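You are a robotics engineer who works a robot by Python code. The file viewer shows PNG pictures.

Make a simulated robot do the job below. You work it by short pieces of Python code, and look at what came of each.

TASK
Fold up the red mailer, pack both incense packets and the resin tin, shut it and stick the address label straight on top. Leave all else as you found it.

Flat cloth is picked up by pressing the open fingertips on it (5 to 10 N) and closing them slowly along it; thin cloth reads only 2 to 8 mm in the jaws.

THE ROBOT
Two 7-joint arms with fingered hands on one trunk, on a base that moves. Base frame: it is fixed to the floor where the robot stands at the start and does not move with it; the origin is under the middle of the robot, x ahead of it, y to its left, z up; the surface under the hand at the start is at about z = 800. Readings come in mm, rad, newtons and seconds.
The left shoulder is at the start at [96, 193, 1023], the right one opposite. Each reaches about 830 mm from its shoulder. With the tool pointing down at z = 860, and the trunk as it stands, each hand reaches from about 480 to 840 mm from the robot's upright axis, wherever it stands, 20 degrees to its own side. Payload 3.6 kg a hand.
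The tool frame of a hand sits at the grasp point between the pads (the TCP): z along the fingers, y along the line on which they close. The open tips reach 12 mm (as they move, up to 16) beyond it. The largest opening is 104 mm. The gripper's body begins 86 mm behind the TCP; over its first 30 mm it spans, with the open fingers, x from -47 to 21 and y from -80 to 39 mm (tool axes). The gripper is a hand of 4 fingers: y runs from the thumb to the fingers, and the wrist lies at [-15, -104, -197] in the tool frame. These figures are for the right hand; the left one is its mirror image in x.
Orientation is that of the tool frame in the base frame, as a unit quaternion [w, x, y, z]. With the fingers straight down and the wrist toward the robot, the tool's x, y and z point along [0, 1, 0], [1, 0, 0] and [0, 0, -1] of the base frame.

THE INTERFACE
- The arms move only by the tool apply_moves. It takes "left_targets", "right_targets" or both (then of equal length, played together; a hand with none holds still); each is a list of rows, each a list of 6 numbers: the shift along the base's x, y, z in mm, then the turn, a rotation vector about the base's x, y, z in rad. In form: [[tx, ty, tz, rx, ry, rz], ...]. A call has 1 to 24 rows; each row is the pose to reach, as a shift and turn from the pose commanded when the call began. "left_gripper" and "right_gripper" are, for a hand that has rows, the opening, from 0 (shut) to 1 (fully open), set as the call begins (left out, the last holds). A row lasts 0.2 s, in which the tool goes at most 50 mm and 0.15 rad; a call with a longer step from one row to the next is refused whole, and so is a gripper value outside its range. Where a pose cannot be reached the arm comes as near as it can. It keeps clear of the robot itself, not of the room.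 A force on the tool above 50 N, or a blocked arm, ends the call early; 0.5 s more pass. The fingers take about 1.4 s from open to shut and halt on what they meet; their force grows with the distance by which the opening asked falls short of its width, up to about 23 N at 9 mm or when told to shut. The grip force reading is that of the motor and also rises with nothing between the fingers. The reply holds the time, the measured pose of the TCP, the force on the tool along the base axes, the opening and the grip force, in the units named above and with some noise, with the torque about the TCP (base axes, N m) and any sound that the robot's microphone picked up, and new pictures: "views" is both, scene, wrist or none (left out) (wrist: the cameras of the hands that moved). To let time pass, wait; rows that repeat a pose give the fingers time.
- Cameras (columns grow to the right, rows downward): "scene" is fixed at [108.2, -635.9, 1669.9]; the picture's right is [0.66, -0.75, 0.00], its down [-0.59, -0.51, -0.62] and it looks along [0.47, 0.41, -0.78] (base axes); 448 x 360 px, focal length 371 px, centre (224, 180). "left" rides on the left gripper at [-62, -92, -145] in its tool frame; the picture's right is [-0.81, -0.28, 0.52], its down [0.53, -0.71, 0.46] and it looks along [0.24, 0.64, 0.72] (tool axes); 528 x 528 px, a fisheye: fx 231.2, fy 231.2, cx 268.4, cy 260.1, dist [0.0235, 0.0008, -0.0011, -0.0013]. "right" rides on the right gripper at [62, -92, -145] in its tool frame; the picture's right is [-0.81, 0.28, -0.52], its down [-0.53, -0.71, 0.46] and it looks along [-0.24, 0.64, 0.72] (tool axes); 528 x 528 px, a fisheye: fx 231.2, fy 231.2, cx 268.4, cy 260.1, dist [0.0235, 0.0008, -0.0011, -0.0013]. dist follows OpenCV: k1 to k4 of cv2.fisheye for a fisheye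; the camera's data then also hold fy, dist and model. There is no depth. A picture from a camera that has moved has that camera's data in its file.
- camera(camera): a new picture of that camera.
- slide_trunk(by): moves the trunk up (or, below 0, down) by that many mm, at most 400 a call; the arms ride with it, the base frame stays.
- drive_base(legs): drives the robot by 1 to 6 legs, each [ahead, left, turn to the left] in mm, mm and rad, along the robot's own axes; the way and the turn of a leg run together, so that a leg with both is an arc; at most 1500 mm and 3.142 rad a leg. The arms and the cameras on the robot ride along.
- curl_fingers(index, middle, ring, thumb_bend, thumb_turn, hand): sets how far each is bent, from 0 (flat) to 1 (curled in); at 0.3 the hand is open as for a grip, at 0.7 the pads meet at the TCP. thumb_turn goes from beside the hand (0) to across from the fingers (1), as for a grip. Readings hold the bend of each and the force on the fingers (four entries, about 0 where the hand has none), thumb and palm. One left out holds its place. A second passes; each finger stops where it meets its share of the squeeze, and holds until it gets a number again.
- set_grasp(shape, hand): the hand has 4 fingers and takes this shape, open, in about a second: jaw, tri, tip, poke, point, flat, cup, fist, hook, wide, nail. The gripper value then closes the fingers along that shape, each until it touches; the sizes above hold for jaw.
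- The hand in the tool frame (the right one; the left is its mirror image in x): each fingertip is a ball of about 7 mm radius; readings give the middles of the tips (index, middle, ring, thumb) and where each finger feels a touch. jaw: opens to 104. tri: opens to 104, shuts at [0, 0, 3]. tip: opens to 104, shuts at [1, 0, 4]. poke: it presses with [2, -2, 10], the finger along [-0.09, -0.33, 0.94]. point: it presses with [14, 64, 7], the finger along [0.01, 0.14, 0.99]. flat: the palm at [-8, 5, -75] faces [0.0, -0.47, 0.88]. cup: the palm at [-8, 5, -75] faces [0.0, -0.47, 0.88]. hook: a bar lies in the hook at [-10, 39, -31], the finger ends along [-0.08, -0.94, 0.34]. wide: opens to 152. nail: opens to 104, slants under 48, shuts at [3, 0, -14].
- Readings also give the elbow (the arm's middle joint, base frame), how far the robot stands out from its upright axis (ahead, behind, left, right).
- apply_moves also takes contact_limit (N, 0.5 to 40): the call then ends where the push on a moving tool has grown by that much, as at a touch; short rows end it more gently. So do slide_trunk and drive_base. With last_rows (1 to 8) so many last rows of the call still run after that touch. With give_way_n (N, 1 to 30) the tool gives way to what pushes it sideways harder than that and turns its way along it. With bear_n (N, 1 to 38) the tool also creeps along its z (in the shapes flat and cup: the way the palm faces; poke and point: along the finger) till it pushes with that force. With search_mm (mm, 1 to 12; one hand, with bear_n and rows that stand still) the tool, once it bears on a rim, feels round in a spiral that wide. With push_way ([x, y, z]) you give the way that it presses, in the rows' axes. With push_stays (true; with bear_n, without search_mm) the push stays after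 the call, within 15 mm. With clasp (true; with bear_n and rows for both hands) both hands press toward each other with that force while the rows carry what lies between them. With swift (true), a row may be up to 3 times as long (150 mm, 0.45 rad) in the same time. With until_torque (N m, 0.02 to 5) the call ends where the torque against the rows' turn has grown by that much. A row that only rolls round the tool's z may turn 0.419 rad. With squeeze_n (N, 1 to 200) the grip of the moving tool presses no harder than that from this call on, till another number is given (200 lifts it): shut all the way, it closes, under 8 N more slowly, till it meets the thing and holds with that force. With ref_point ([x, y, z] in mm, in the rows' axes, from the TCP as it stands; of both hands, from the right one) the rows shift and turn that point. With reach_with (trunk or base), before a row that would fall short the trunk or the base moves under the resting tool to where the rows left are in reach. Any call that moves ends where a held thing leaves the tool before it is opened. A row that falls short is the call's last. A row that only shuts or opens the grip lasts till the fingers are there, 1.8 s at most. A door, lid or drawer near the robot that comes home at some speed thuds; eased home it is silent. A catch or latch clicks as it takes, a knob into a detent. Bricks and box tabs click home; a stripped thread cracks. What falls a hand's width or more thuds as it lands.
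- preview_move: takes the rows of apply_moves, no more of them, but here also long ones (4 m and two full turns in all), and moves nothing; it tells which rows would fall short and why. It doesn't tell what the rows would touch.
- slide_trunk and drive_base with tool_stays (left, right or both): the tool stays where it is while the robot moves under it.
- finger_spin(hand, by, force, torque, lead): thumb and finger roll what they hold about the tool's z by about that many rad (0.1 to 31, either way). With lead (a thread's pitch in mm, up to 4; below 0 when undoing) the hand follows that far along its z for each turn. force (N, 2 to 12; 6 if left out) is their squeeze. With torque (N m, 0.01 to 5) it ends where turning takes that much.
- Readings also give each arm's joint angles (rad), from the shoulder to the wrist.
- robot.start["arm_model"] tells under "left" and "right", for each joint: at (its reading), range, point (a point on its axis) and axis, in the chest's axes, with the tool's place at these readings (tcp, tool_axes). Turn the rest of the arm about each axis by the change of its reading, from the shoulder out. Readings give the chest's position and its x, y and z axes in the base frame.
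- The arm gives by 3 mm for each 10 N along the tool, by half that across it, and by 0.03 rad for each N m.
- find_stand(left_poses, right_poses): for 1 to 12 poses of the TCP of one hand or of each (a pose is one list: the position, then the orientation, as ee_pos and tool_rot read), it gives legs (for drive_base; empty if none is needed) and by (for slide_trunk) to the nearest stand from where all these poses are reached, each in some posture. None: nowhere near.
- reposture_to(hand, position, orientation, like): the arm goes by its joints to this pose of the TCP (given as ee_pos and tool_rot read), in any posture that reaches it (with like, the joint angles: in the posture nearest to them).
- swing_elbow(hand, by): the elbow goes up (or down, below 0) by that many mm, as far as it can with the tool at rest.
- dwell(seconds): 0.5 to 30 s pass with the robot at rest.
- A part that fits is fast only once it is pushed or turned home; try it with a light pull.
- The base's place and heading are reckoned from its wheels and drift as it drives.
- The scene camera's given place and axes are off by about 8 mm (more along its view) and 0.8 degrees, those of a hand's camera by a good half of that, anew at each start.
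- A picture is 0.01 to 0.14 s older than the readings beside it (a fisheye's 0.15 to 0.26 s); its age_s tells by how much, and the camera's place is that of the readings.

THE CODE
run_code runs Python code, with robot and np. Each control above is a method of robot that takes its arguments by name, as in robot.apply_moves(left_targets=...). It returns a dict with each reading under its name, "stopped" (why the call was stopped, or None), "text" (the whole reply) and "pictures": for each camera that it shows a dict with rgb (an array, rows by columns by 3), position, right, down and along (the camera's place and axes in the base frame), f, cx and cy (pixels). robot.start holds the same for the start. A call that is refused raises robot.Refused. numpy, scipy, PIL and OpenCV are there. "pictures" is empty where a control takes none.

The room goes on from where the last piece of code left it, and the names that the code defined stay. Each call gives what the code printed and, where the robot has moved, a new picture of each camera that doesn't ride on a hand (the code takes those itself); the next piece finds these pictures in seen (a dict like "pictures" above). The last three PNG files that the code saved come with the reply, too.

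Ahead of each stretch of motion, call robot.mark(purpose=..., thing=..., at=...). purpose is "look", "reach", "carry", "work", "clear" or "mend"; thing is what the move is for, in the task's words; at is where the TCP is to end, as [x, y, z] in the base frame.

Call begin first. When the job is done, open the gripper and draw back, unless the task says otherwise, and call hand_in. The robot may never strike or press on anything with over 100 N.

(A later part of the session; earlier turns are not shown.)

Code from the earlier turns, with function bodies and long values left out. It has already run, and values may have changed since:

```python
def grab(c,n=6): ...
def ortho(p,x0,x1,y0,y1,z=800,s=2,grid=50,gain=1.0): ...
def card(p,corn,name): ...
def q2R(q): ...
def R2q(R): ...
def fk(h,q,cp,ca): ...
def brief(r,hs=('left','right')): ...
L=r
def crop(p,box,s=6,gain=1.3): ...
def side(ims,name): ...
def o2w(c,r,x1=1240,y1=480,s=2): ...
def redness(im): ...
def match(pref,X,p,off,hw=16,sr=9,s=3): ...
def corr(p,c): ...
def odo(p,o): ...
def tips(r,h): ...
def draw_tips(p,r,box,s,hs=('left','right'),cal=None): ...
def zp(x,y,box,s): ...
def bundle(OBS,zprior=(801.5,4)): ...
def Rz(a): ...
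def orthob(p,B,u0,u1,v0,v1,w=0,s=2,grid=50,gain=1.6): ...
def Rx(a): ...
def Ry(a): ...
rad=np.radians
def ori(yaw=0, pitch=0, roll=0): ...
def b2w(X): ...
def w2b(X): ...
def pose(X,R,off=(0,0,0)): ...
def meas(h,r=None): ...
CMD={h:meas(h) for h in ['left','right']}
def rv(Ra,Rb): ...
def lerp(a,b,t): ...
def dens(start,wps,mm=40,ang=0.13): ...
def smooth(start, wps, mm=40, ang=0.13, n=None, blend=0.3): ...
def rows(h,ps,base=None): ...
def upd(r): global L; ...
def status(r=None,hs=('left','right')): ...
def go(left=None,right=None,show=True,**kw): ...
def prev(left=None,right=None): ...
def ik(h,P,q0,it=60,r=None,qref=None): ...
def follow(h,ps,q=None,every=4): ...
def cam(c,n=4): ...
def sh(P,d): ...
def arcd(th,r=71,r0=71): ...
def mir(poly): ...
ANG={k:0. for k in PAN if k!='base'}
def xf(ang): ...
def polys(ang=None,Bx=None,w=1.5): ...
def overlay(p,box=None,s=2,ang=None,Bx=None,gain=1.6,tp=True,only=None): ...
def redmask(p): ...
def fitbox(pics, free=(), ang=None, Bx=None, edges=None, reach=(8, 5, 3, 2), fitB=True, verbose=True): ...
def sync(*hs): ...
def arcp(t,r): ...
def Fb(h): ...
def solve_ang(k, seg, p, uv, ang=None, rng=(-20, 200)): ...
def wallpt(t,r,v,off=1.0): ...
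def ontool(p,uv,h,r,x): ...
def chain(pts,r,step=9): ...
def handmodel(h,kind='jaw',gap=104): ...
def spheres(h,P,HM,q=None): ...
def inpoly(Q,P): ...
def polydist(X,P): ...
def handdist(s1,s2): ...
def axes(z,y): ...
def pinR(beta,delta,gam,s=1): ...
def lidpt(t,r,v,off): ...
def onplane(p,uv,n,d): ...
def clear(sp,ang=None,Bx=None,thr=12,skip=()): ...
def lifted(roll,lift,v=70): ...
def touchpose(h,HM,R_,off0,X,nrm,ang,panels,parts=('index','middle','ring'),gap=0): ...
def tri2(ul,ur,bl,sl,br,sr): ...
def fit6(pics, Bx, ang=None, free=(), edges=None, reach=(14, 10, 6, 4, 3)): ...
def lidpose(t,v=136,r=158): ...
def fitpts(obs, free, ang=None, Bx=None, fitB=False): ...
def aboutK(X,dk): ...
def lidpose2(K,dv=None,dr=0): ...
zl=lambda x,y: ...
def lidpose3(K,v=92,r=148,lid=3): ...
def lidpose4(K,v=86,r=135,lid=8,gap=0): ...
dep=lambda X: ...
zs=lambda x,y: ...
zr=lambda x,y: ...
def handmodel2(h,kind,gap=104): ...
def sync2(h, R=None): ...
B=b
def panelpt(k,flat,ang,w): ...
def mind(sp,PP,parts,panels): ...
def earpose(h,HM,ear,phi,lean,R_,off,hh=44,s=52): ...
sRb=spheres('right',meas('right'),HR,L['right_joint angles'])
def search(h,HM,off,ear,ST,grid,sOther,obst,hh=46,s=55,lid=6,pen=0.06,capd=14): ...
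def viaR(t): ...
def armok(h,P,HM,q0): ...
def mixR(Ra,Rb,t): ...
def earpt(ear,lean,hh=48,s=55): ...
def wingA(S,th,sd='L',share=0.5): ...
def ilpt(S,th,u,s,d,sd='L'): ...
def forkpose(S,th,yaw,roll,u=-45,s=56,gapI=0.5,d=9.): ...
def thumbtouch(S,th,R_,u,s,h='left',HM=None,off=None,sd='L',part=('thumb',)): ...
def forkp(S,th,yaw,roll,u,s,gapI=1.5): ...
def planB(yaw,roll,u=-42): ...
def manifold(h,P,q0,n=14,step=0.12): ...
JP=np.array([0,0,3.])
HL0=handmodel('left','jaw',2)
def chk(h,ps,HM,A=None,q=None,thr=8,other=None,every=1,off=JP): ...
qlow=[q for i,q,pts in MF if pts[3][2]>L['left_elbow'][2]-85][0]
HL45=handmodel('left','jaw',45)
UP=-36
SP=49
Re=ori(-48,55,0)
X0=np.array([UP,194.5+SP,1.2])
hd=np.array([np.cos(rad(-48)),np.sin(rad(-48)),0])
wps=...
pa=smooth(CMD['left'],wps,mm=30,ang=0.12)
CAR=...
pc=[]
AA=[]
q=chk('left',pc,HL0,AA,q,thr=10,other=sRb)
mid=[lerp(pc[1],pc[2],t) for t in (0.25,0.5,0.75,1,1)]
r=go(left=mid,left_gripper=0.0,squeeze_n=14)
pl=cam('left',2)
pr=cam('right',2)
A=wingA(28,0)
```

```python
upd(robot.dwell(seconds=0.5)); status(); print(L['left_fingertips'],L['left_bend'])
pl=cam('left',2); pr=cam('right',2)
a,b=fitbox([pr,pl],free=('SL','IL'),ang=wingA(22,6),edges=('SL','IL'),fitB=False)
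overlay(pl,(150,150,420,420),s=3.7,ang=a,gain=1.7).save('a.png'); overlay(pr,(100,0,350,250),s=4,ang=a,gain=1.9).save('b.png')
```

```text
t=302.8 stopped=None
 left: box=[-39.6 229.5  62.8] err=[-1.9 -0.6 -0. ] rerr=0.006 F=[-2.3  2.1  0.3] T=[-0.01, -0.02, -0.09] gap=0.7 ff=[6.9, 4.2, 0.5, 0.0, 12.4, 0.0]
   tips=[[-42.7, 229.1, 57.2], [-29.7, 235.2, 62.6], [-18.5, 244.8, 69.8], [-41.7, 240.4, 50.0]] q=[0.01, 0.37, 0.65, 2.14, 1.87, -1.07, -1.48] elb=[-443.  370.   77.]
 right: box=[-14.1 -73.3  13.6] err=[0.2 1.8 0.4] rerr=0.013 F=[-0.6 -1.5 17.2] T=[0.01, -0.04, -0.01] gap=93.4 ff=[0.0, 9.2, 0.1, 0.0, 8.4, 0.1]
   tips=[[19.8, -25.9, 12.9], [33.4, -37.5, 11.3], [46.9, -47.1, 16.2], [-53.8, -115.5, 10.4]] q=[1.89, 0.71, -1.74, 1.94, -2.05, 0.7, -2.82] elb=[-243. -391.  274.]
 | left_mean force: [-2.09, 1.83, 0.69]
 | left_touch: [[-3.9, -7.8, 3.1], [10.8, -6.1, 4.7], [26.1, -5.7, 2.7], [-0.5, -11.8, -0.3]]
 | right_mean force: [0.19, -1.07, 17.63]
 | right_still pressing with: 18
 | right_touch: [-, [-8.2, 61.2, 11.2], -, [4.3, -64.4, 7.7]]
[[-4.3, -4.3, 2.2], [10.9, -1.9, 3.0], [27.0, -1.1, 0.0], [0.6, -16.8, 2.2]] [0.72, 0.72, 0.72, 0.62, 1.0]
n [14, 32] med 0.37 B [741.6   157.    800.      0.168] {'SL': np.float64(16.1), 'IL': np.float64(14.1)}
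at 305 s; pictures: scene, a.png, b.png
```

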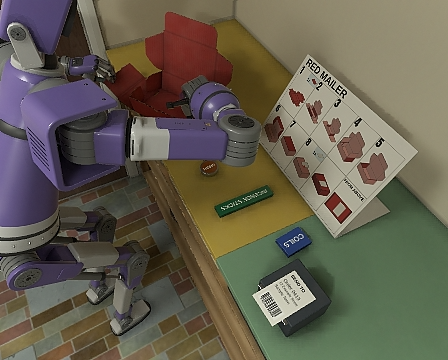

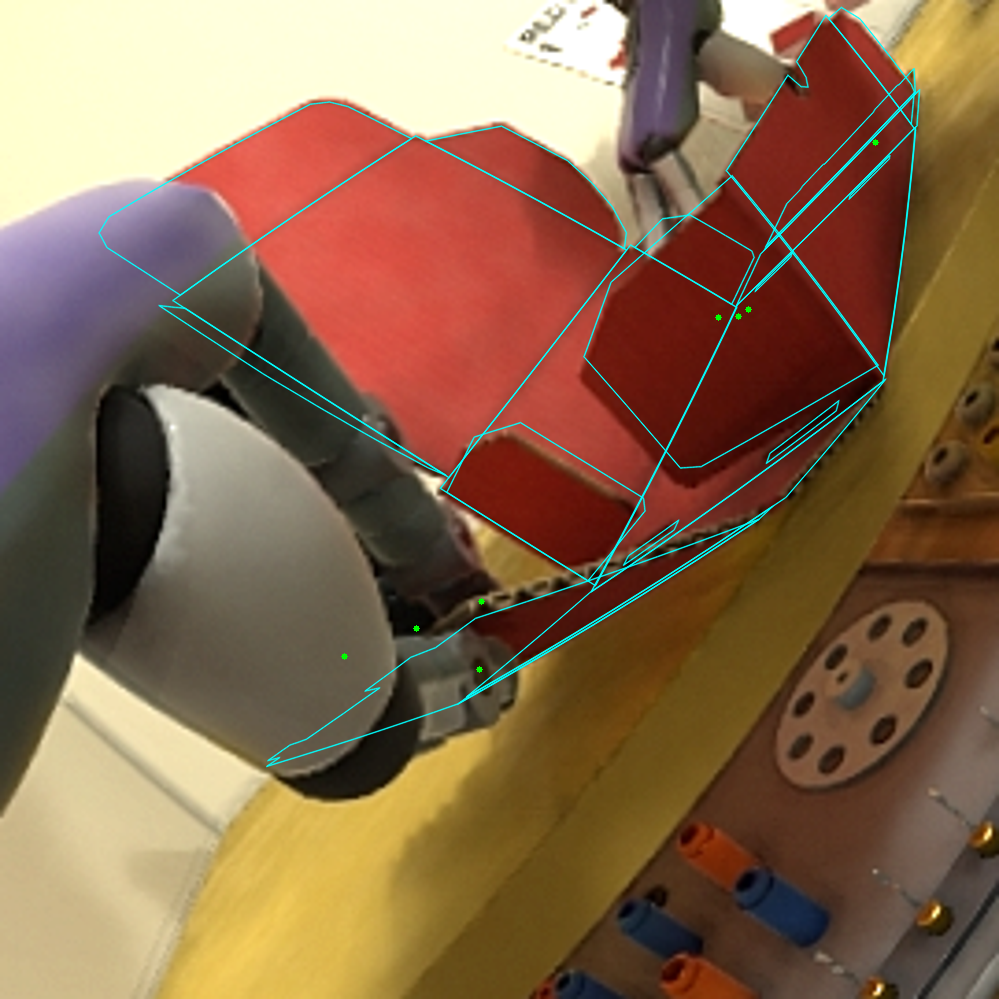

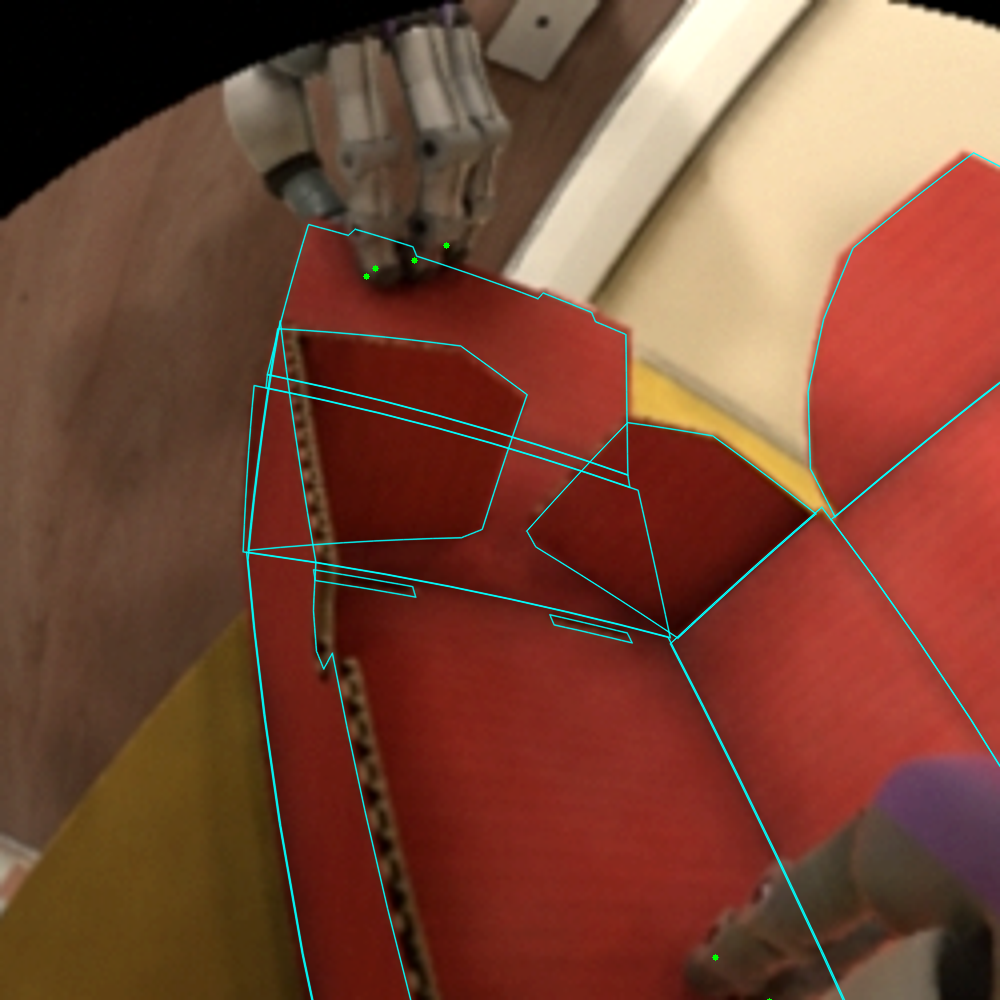

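```python
PO=np.array([-0.5,-9.8,2.0]); Xp=w2b(CMD['left'][0]+CMD['left'][1]@PO)
Ri,ti=xf(wingA(16,17))['IL']; fl=Ri.T@(Xp-ti); print(Xp.round(1),fl.round(1))
UP2,SP2=fl[0],fl[1]-194.5
CAR=[(22,26,75,-55),(30,36,84,-61),(38,48,93,-67),(45,60,102,-72),(51,73,110,-76),(57,86,117,-79)]
pc=[];AA=[]
for S_,th,p_,y_ in CAR:
    X,A=ilpt(S_,th,UP2,SP2,0); pc.append(pose(X,Rx(rad(S_+th))@ori(y_,p_,0),PO)); AA.append(A)
q=chk('left',pc,HL0,AA,thr=5,off=PO)
r=go(left=dens(CMD['left'],pc[:3],mm=12,ang=0.1),show=False); print(r['stopped'],Fb('left'),r['left_finger forces'],r['left_fingertips'])
if np.linalg.norm(Fb('left'))<10 and not r['stopped']:
    r=go(left=dens(CMD['left'],pc[3:],mm=12,ang=0.1))
pl=cam('left',2); pr=cam('right',2); A=AA[-1]
overlay(pl,s=1.9,ang=A,gain=1.7).save('a.png'); overlay(pr,(100,0,350,250),s=4,ang=A,gain=1.9).save('b.png')
```

```text
[-39.2 235.7  54.7] [-39.2 248.8   3. ]
  0 [-39. 224.  72.] e 0 [-0.   0.5  0.6  2.3  1.7 -1.  -1.3] h103 w164 thumb-IL:-8 
  1 [-39. 205.  91.] e 0 [ 0.1  0.7  0.5  2.4  1.6 -1.1 -1.1] h113 w172 thumb-IL:-8 
  2 [-39. 180. 105.] e 0 [ 0.3  1.   0.3  2.4  1.5 -1.1 -0.9] h98 w147 thumb-IL:-8 
  3 [-39. 155. 110.] e 0 [ 0.9  1.2 -0.3  2.4  1.4 -1.3 -0.6] h74 w114 thumb-IL:-8 
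  4 [-39. 131. 108.] e 0 [ 1.2  0.9 -0.6  2.3  1.3 -1.6 -0.5] h67 w131 thumb-IL:-8 
  5 [-39. 111. 100.] e 0 [ 1.4  0.7 -0.8  2.2  1.2 -1.9 -0.3] h97 w159 thumb-IL:-8 
None [-0.2537  3.2887  2.8   ] [5.8, 3.7, 0.9, 0.0, 13.2, 0.0] [[-6.1, -2.9, 2.0], [11.1, -3.4, 3.1], [26.7, -1.8, -0.3], [-0.1, -16.5, 2.7]]
t=312.3 stopped=None
 left: box=[-39.9 103.   98.1] err=[-0.   1.7  0.4] rerr=0.010 F=[-0.4  3.9  2.4] T=[0.14, -0.04, -0.05] gap=0.3 ff=[5.5, 2.1, 1.8, 0.1, 14.2, 0.0]
   tips=[[-45.0, 106.3, 97.4], [-29.4, 104.0, 97.2], [-13.8, 100.4, 101.4], [-38.2, 118.9, 103.1]] q=[1.44, 0.76, -0.83, 2.2, 1.24, -1.83, -0.32] elb=[-112.  367.  200.]
 right: box=[-14.  -73.5  13.6] err=[0.4 1.6 0.4] rerr=0.013 F=[-0.  -1.2 17.8] T=[-0.03, -0.01, -0.08] gap=93.4 ff=[0.0, 9.0, 0.0, 0.0, 8.5, 0.0]
   tips=[[20.0, -26.1, 12.9], [33.5, -37.7, 11.3], [47.0, -47.3, 16.2], [-53.7, -115.7, 10.4]] q=[1.89, 0.71, -1.74, 1.94, -2.05, 0.7, -2.82] elb=[-243. -391.  274.]
 | left_touch: [[-5.7, -7.1, 0.2], [11.1, -6.8, 1.1], [27.5, -6.4, -2.3], [0.4, -12.0, 4.0]]
 | right_still pressing with: 18
 | right_touch: [-, [-8.2, 61.3, 11.5], -, [3.9, -64.2, 7.8]]
at 315 s; pictures: scene, a.png, b.png
```

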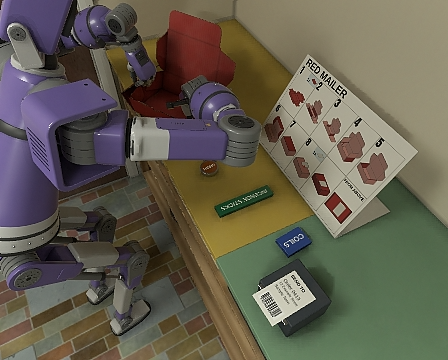

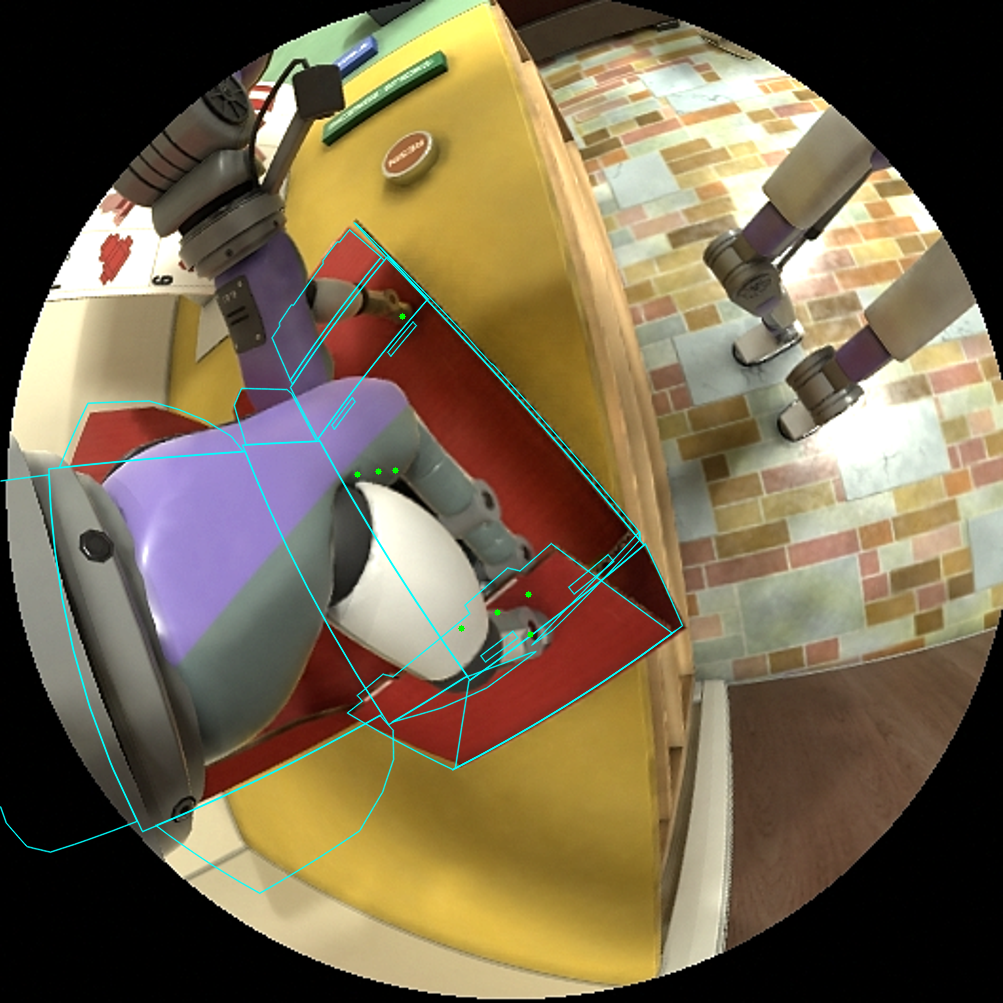

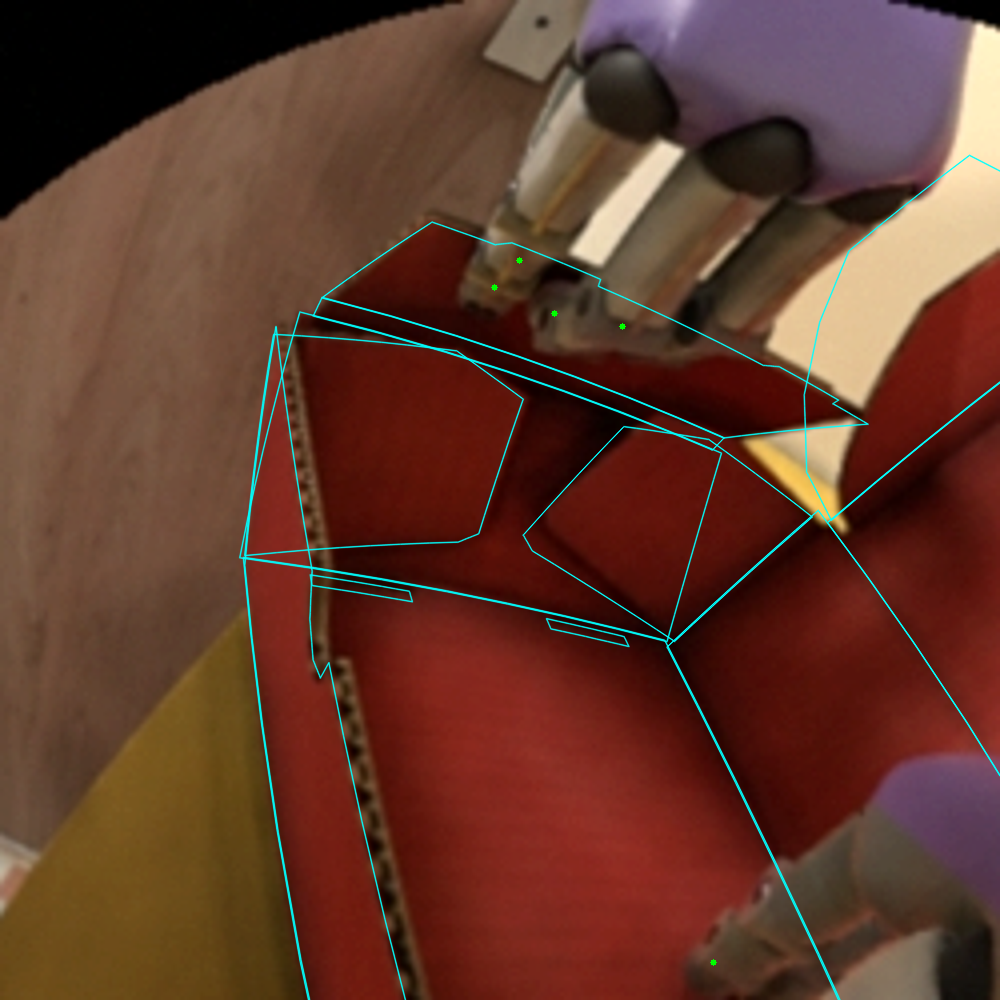

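```python
ps=cam('scene',3)
side([crop(pl,(40,300,280,500),4,2.0),crop(pr,(230,20,430,220),4,2.0)],'a.png')
side([crop(ps,(80,0,260,130),5.5,1.4),overlay(ps,(80,0,260,130),5.5,ang=A,gain=1.4)],'b.png')
overlay(pr,s=1.9,ang=A,gain=1.9).save('c.png')
```

```text
at 318 s; pictures: a.png, b.png, c.png
```

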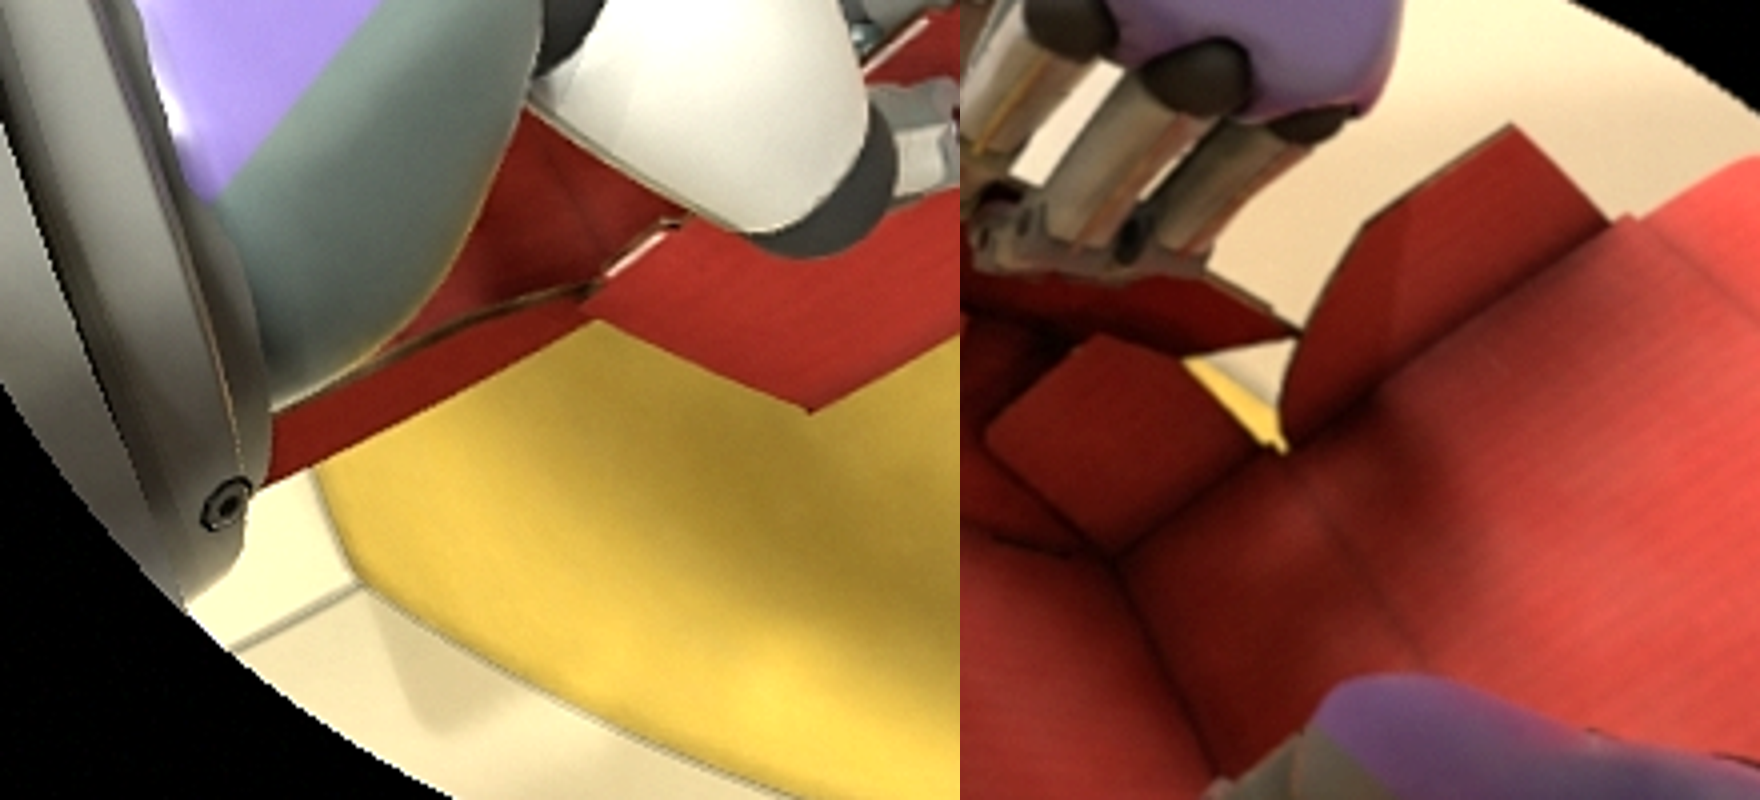

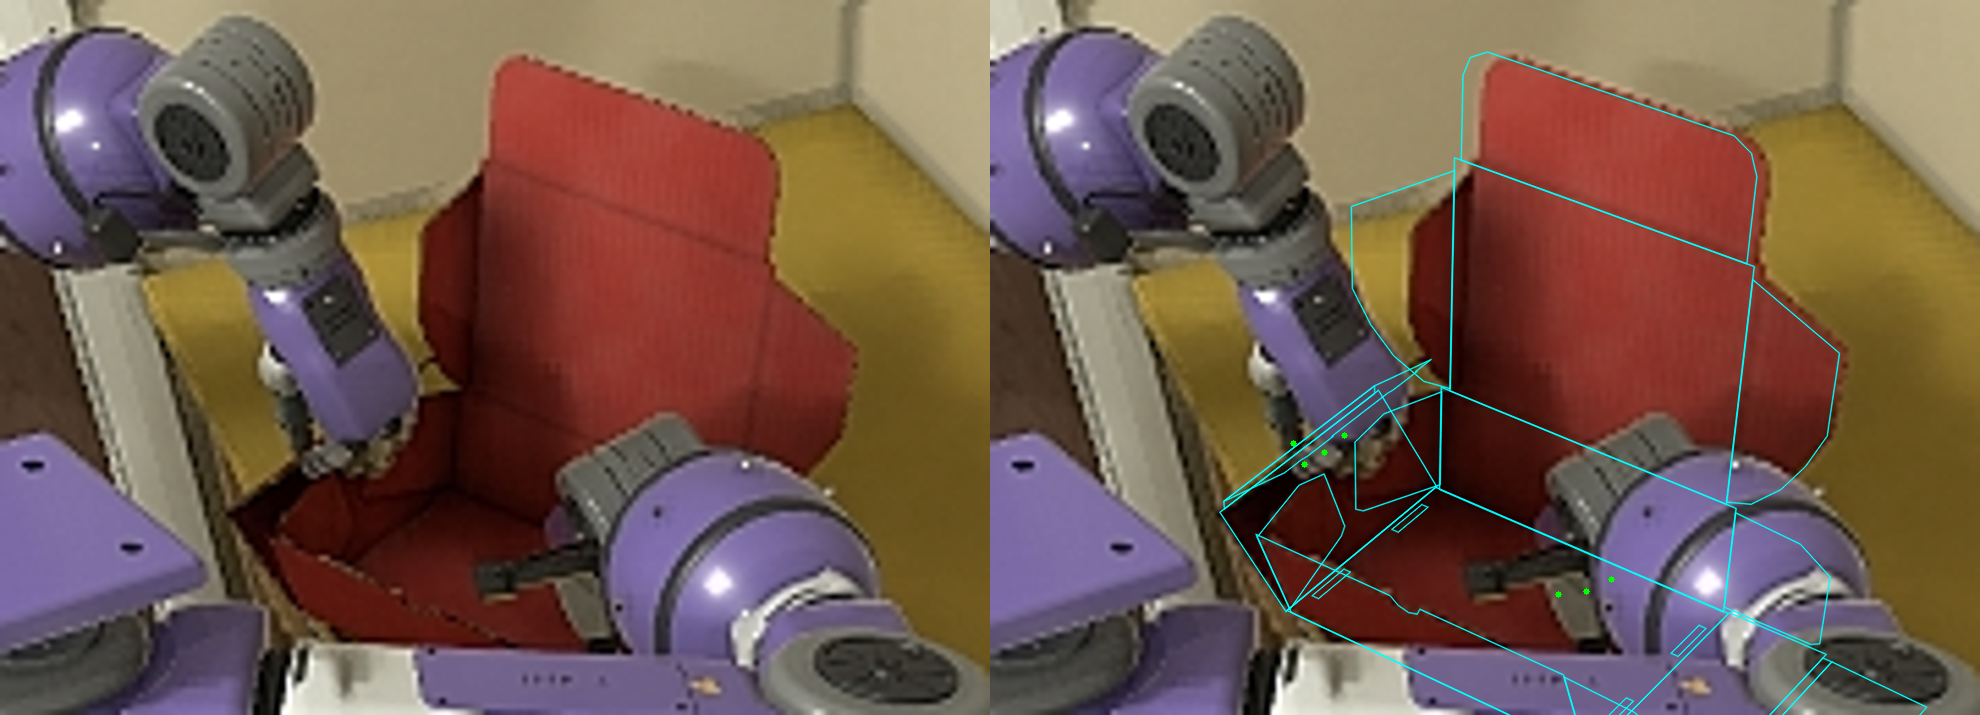

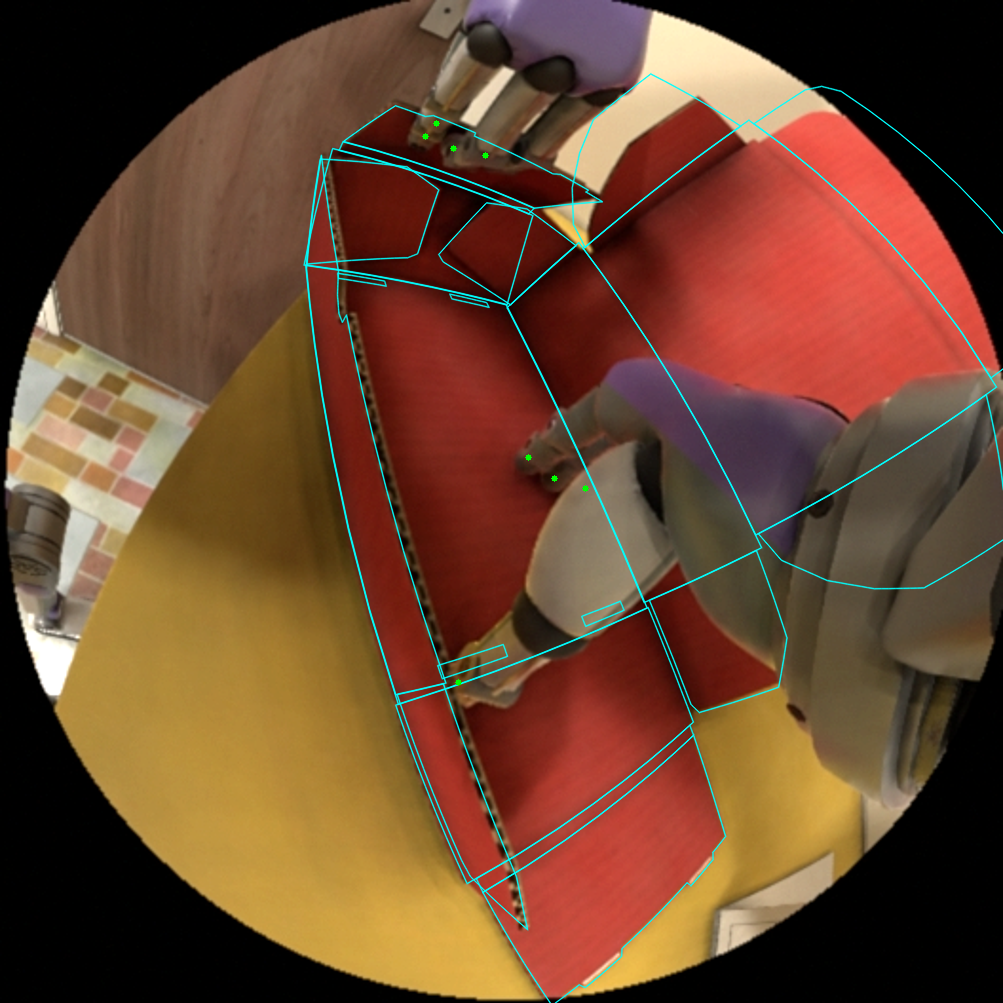

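```python
ANG.update(K=77,F=81,lid=-4,dL=95)
CAR=[(58,93,121,-78),(64,90,123,-76),(73,81,123,-74),(82,72,123,-72),(91,63,123,-70)]
pc=[];AA=[]
for S_,th,p_,y_ in CAR:
    X,A=ilpt(S_,th,UP2,SP2,0); pc.append(pose(X,Rx(rad(S_+th))@ori(y_,p_,0),PO)); AA.append(A)
pcd=dens(CMD['left'],pc,mm=9,ang=0.1)
q=chk('left',pc,HL0,AA,thr=5,off=PO,other=sRb)
prev(left=pcd)
T_=w2b(tips(L,'left'))[3]; Ri,ti=xf(wingA(57,86))['IL']; print(Ri.T@(T_-ti)-[0,194.5,1.2])
```

```text
0 [-39. 105.  94.] e 0 [ 1.5  0.7 -0.9  2.2  1.2 -1.9 -0.3] h100 w163 thumb-IL:-8 73
  1 [-39.  97.  95.] e 0 [ 1.5  0.7 -0.9  2.2  1.2 -1.9 -0.3] h106 w169 index-IL:4 thumb-IL:-7 65
  2 [-39.  86.  99.] e 0 [ 1.5  0.6 -0.9  2.2  1.2 -1.9 -0.3] h112 w176 index-IL:4 thumb-IL:-7 57
  3 [-39.  75. 102.] e 0 [ 1.5  0.6 -1.   2.2  1.2 -1.9 -0.3] h119 w182 index-IL:4 thumb-IL:-7 48
  4 [-39.  63. 102.] e 0 [ 1.5  0.6 -1.   2.1  1.2 -1.9 -0.3] h126 w190 index-IL:4 thumb-IL:-7 39
every row is in reach
left fingertips at the last pose, as now bent (base frame): [[688.0, 207.0, 898.0], [704.0, 205.0, 898.0], [719.0, 200.0, 903.0], [693.0, 218.0, 906.0]]
[-38.2284  49.7165  -7.0915]
at 320 s; pictures: scene
```

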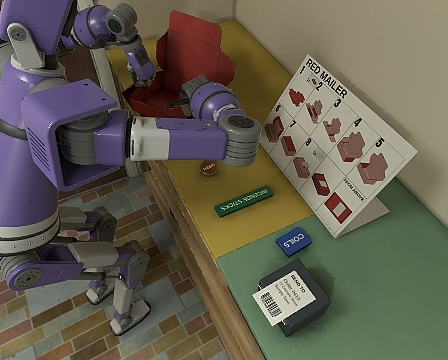

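```python
r=go(left=pcd+[pcd[-1]])
pl=cam('left',2); pr=cam('right',2); A=dict(AA[-1],dL=55)
overlay(pl,s=1.9,ang=A,gain=1.7).save('a.png'); overlay(pr,(100,0,380,280),s=3.5,ang=A,gain=1.9).save('b.png')
```

```text
t=324.6 stopped=None
 left: box=[-41.   55.   99.9] err=[0.2 1.2 1.4] rerr=0.011 F=[0.5 1.7 2.6] T=[0.2, 0.03, 0.12] gap=1.6 ff=[9.5, 0.8, 1.3, 0.1, 15.0, 0.0]
   tips=[[-45.0, 59.6, 98.3], [-28.8, 55.6, 98.3], [-15.8, 48.3, 104.2], [-38.0, 70.0, 107.5]] q=[1.67, 0.63, -1.13, 2.14, 1.24, -1.78, -0.29] elb=[-73. 318. 239.]
 right: box=[-14.  -73.2  13.5] err=[0.3 1.9 0.3] rerr=0.013 F=[ 1.1 -0.2 17.1] T=[-0.05, 0.0, 0.0] gap=92.8 ff=[0.1, 8.6, 0.0, 0.1, 9.0, 0.1]
   tips=[[20.0, -25.8, 12.8], [33.5, -37.4, 11.2], [47.0, -47.0, 16.1], [-53.7, -115.4, 10.3]] q=[1.89, 0.71, -1.74, 1.94, -2.05, 0.7, -2.82] elb=[-243. -391.  274.]
 | left_touch: [[-7.2, 0.7, -13.1], [10.8, -7.7, 1.2], [26.4, -6.6, -0.6], [-0.5, -13.3, 3.9]]
 | right_still pressing with: 18
 | right_touch: [-, [-8.2, 61.8, 10.1], -, [4.3, -64.0, 7.0]]
at 327 s; pictures: scene, a.png, b.png
```

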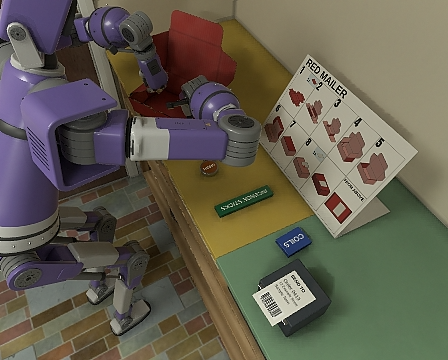

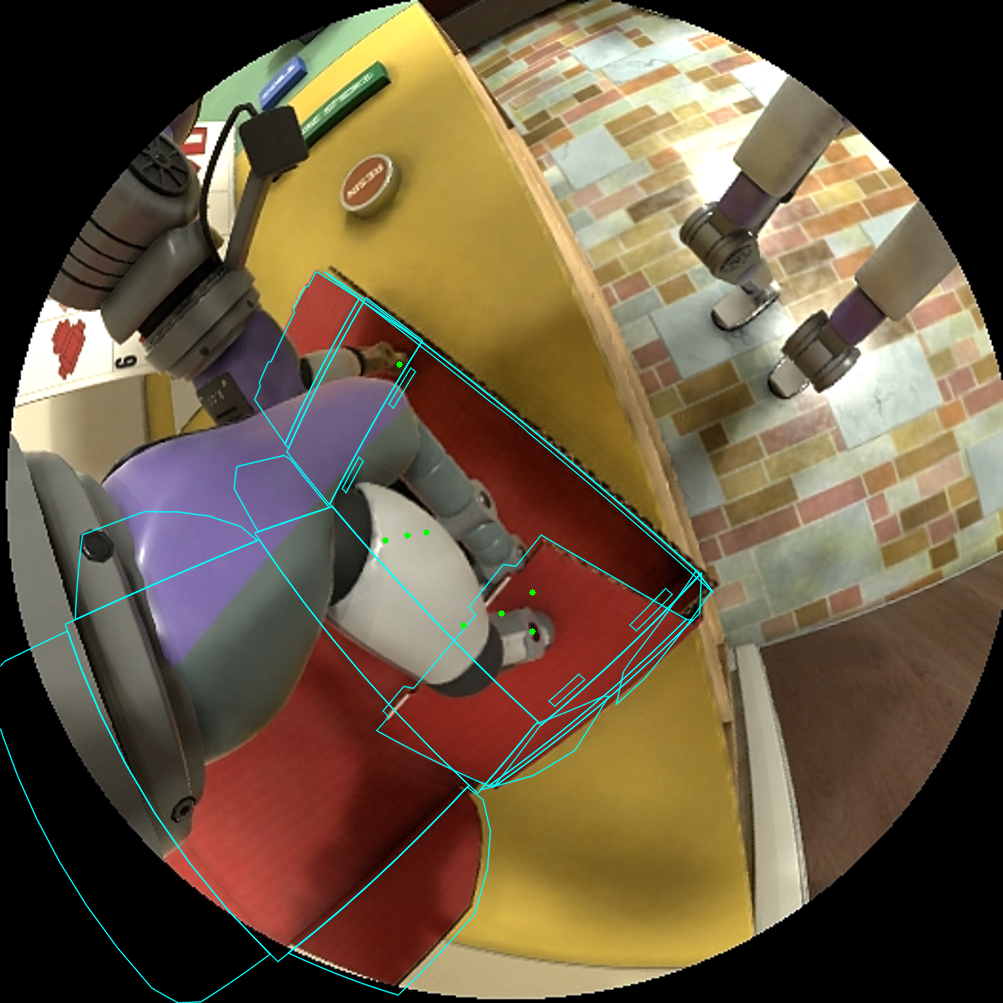

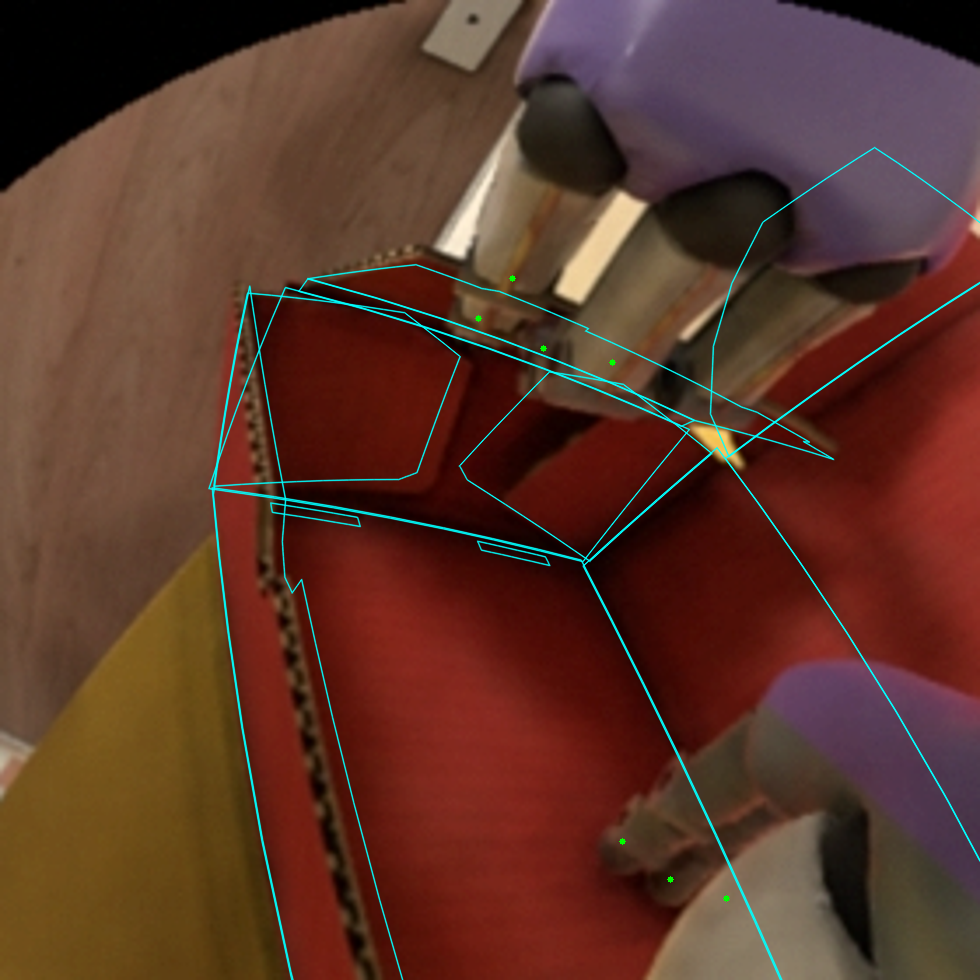

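```python
ANG.update(K=74,F=77,lid=-1,dL=60,eFL=90,eKL=92)
TH33=np.array([0.6,-24.9,2.8]); HL33=handmodel('left','jaw',34)
Rc=Rz(B[3]).T@CMD['left'][1]; Rend=ori(-88,36,6)
H1=[(89,65,50,0.0),(85,70,48.5,0.15),(81,76,46.5,0.4),(77,83,44,0.7),(74,90,41,1.0)]
ph=[];AA=[]
for S_,th,s_,t in H1:
    X,A=ilpt(S_,th,-36,s_,7.6); ph.append(pose(X,mixR(Rc,Rend,t),TH33)); AA.append(A)
print(w2b(CMD['left'][0]),w2b(ph[0][0]))
q=chk('left',ph,HL33,AA,thr=10,off=TH33,other=sRb)
phd=dens(CMD['left'],[lerp(CMD['left'],ph[0],0.4),lerp(CMD['left'],ph[0],0.8)]+ph,mm=12,ang=0.1); print(len(phd))
prev(left=phd)
```

```text
[-41.1544  53.7908  98.512 ] [-42.0053  51.0048  96.0457]
  0 [-36.  73. 107.] e 0 [ 1.7  0.6 -1.1  2.1  1.2 -1.8 -0.3] h110 w174 thumb-IL:-2 29
  1 [-36.  79. 105.] e 0 [ 1.6  0.7 -1.   2.2  1.3 -1.6 -0.3] h87 w151 thumb-IL:-2 40
  2 [-36.  85. 103.] e 0 [ 1.4  0.9 -0.9  2.2  1.4 -1.3 -0.4] h59 w124 thumb-IL:-2 58
  3 [-36.  91.  99.] e 0 [ 1.1  1.2 -0.7  2.2  1.7 -0.9 -0.7] h56 w109 index-IL:9 thumb-IL:-2 77
  4 [-36.  96.  94.] e 0 [ 0.8  1.2 -0.5  2.1  2.3 -0.6 -1.3] h72 w112 thumb-IL:-2 93
16
every row is in reach
left fingertips at the last pose, as now bent (base frame): [[687.0, 226.0, 908.0], [703.0, 228.0, 908.0], [718.0, 232.0, 913.0], [690.0, 239.0, 899.0]]
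at 330 s; pictures: scene
```

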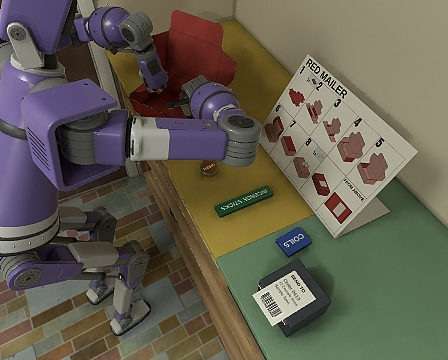

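```python
r=go(left=phd,left_gripper=0.33)
pl=cam('left',2); pr=cam('right',2); A=AA[-1]
overlay(pl,s=1.9,ang=A,gain=1.7).save('a.png'); overlay(pr,(100,0,380,280),s=3.5,ang=A,gain=1.9).save('b.png')
```

```text
t=335.2 stopped=None
 left: box=[-36.4  77.2 114. ] err=[1.3 0.  3. ] rerr=0.005 F=[ 1.1 -0.4  6.8] T=[0.12, 0.06, -0.03] gap=38.2 ff=[0.0, 0.0, 0.1, 0.0, 6.5, 0.0]
   tips=[[-42.8, 54.7, 124.2], [-26.1, 56.1, 125.5], [-8.8, 57.9, 131.8], [-35.9, 97.9, 94.7]] q=[0.74, 1.22, -0.45, 2.12, 2.24, -0.67, -1.28] elb=[-240.  485.  227.]
 right: box=[-14.2 -73.5  13.6] err=[0.2 1.6 0.4] rerr=0.011 F=[ 0.6 -1.1 18. ] T=[0.04, -0.06, -0.01] gap=92.9 ff=[0.1, 9.6, 0.0, 0.1, 8.3, 0.1]
   tips=[[19.8, -26.1, 13.1], [33.3, -37.7, 11.4], [46.8, -47.3, 16.3], [-54.1, -116.1, 11.9]] q=[1.88, 0.71, -1.74, 1.94, -2.05, 0.7, -2.82] elb=[-244. -392.  277.]
 | left_touch: [-, -, -, [-4.2, -31.4, 12.0]]
 | right_still pressing with: 18
 | right_touch: [-, [-8.2, 62.1, 10.4], -, [3.9, -64.0, 7.9]]
at 338 s; pictures: scene, a.png, b.png
```

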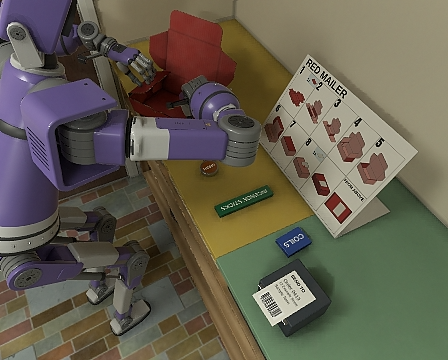

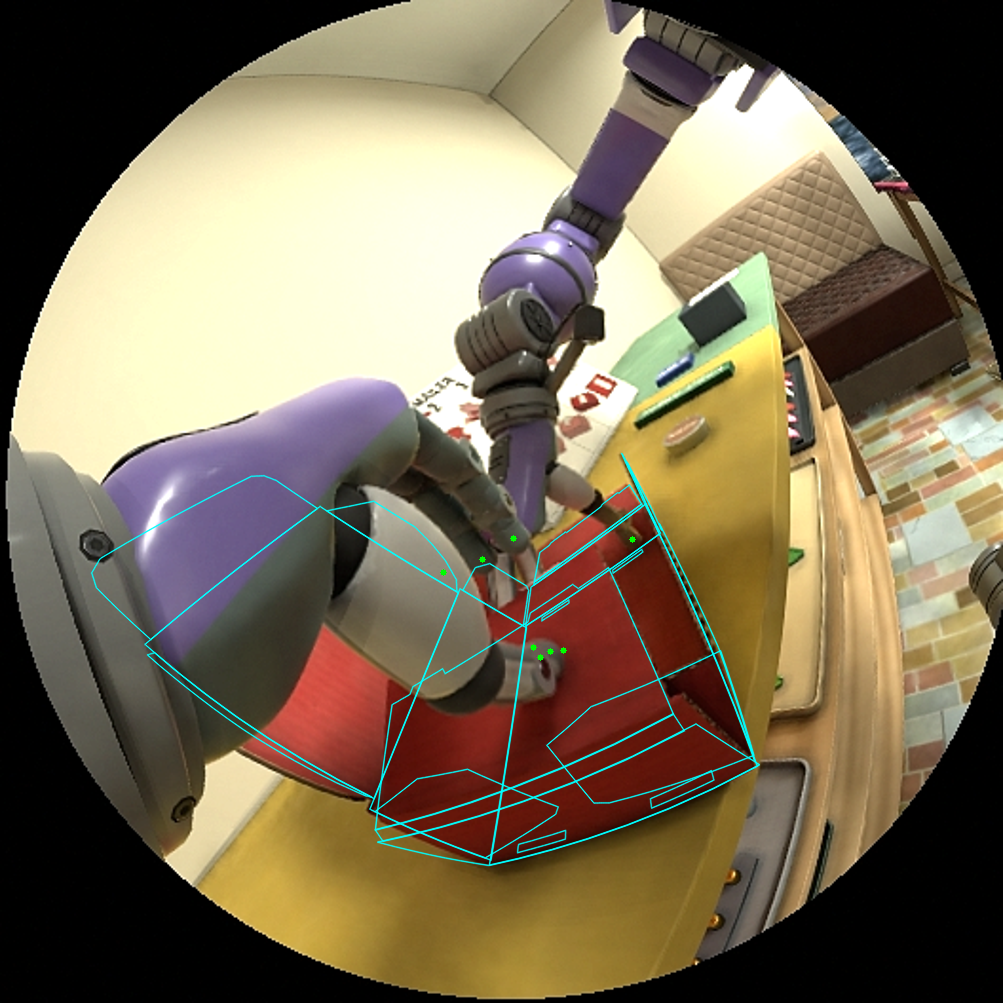

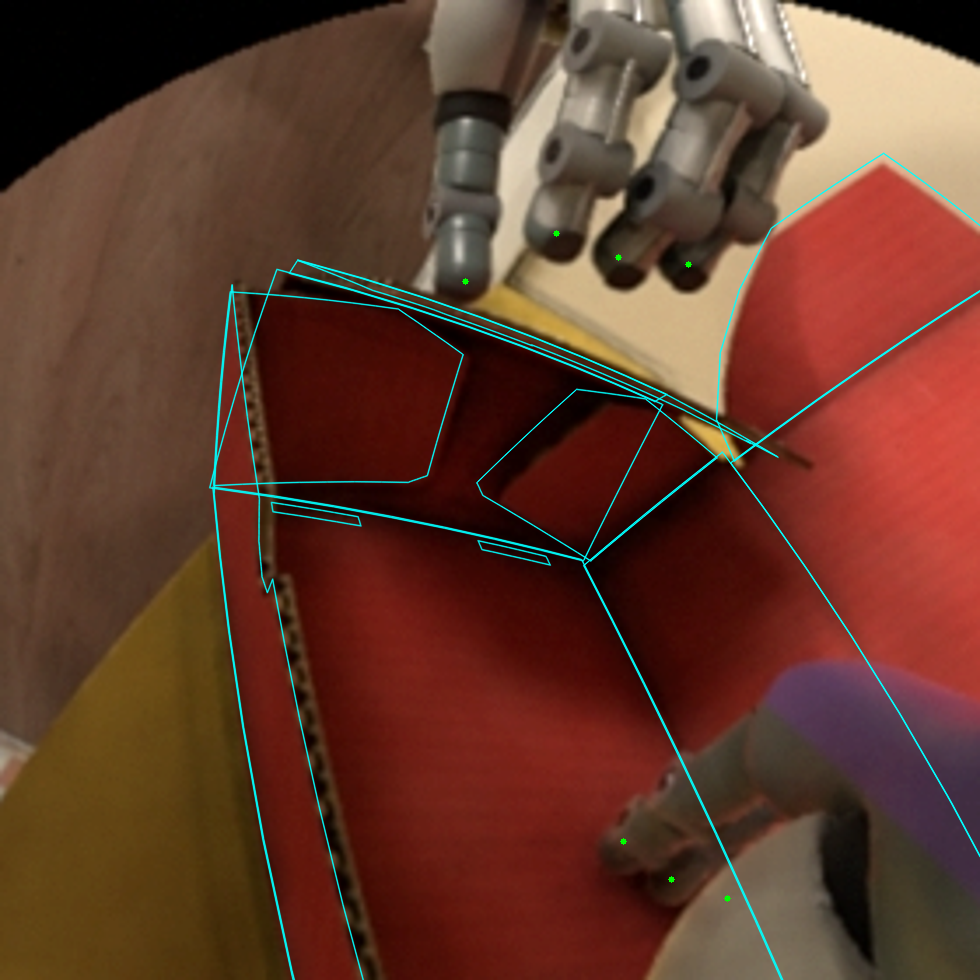

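```python
pl=cam('left',5); pr=cam('right',5)
crop(pr,(150,60,350,180),9,3.2).save('a.png')
crop(pl,(180,270,420,470),6,2.2).save('b.png')
```

```text
at 345 s; pictures: a.png, b.png
```

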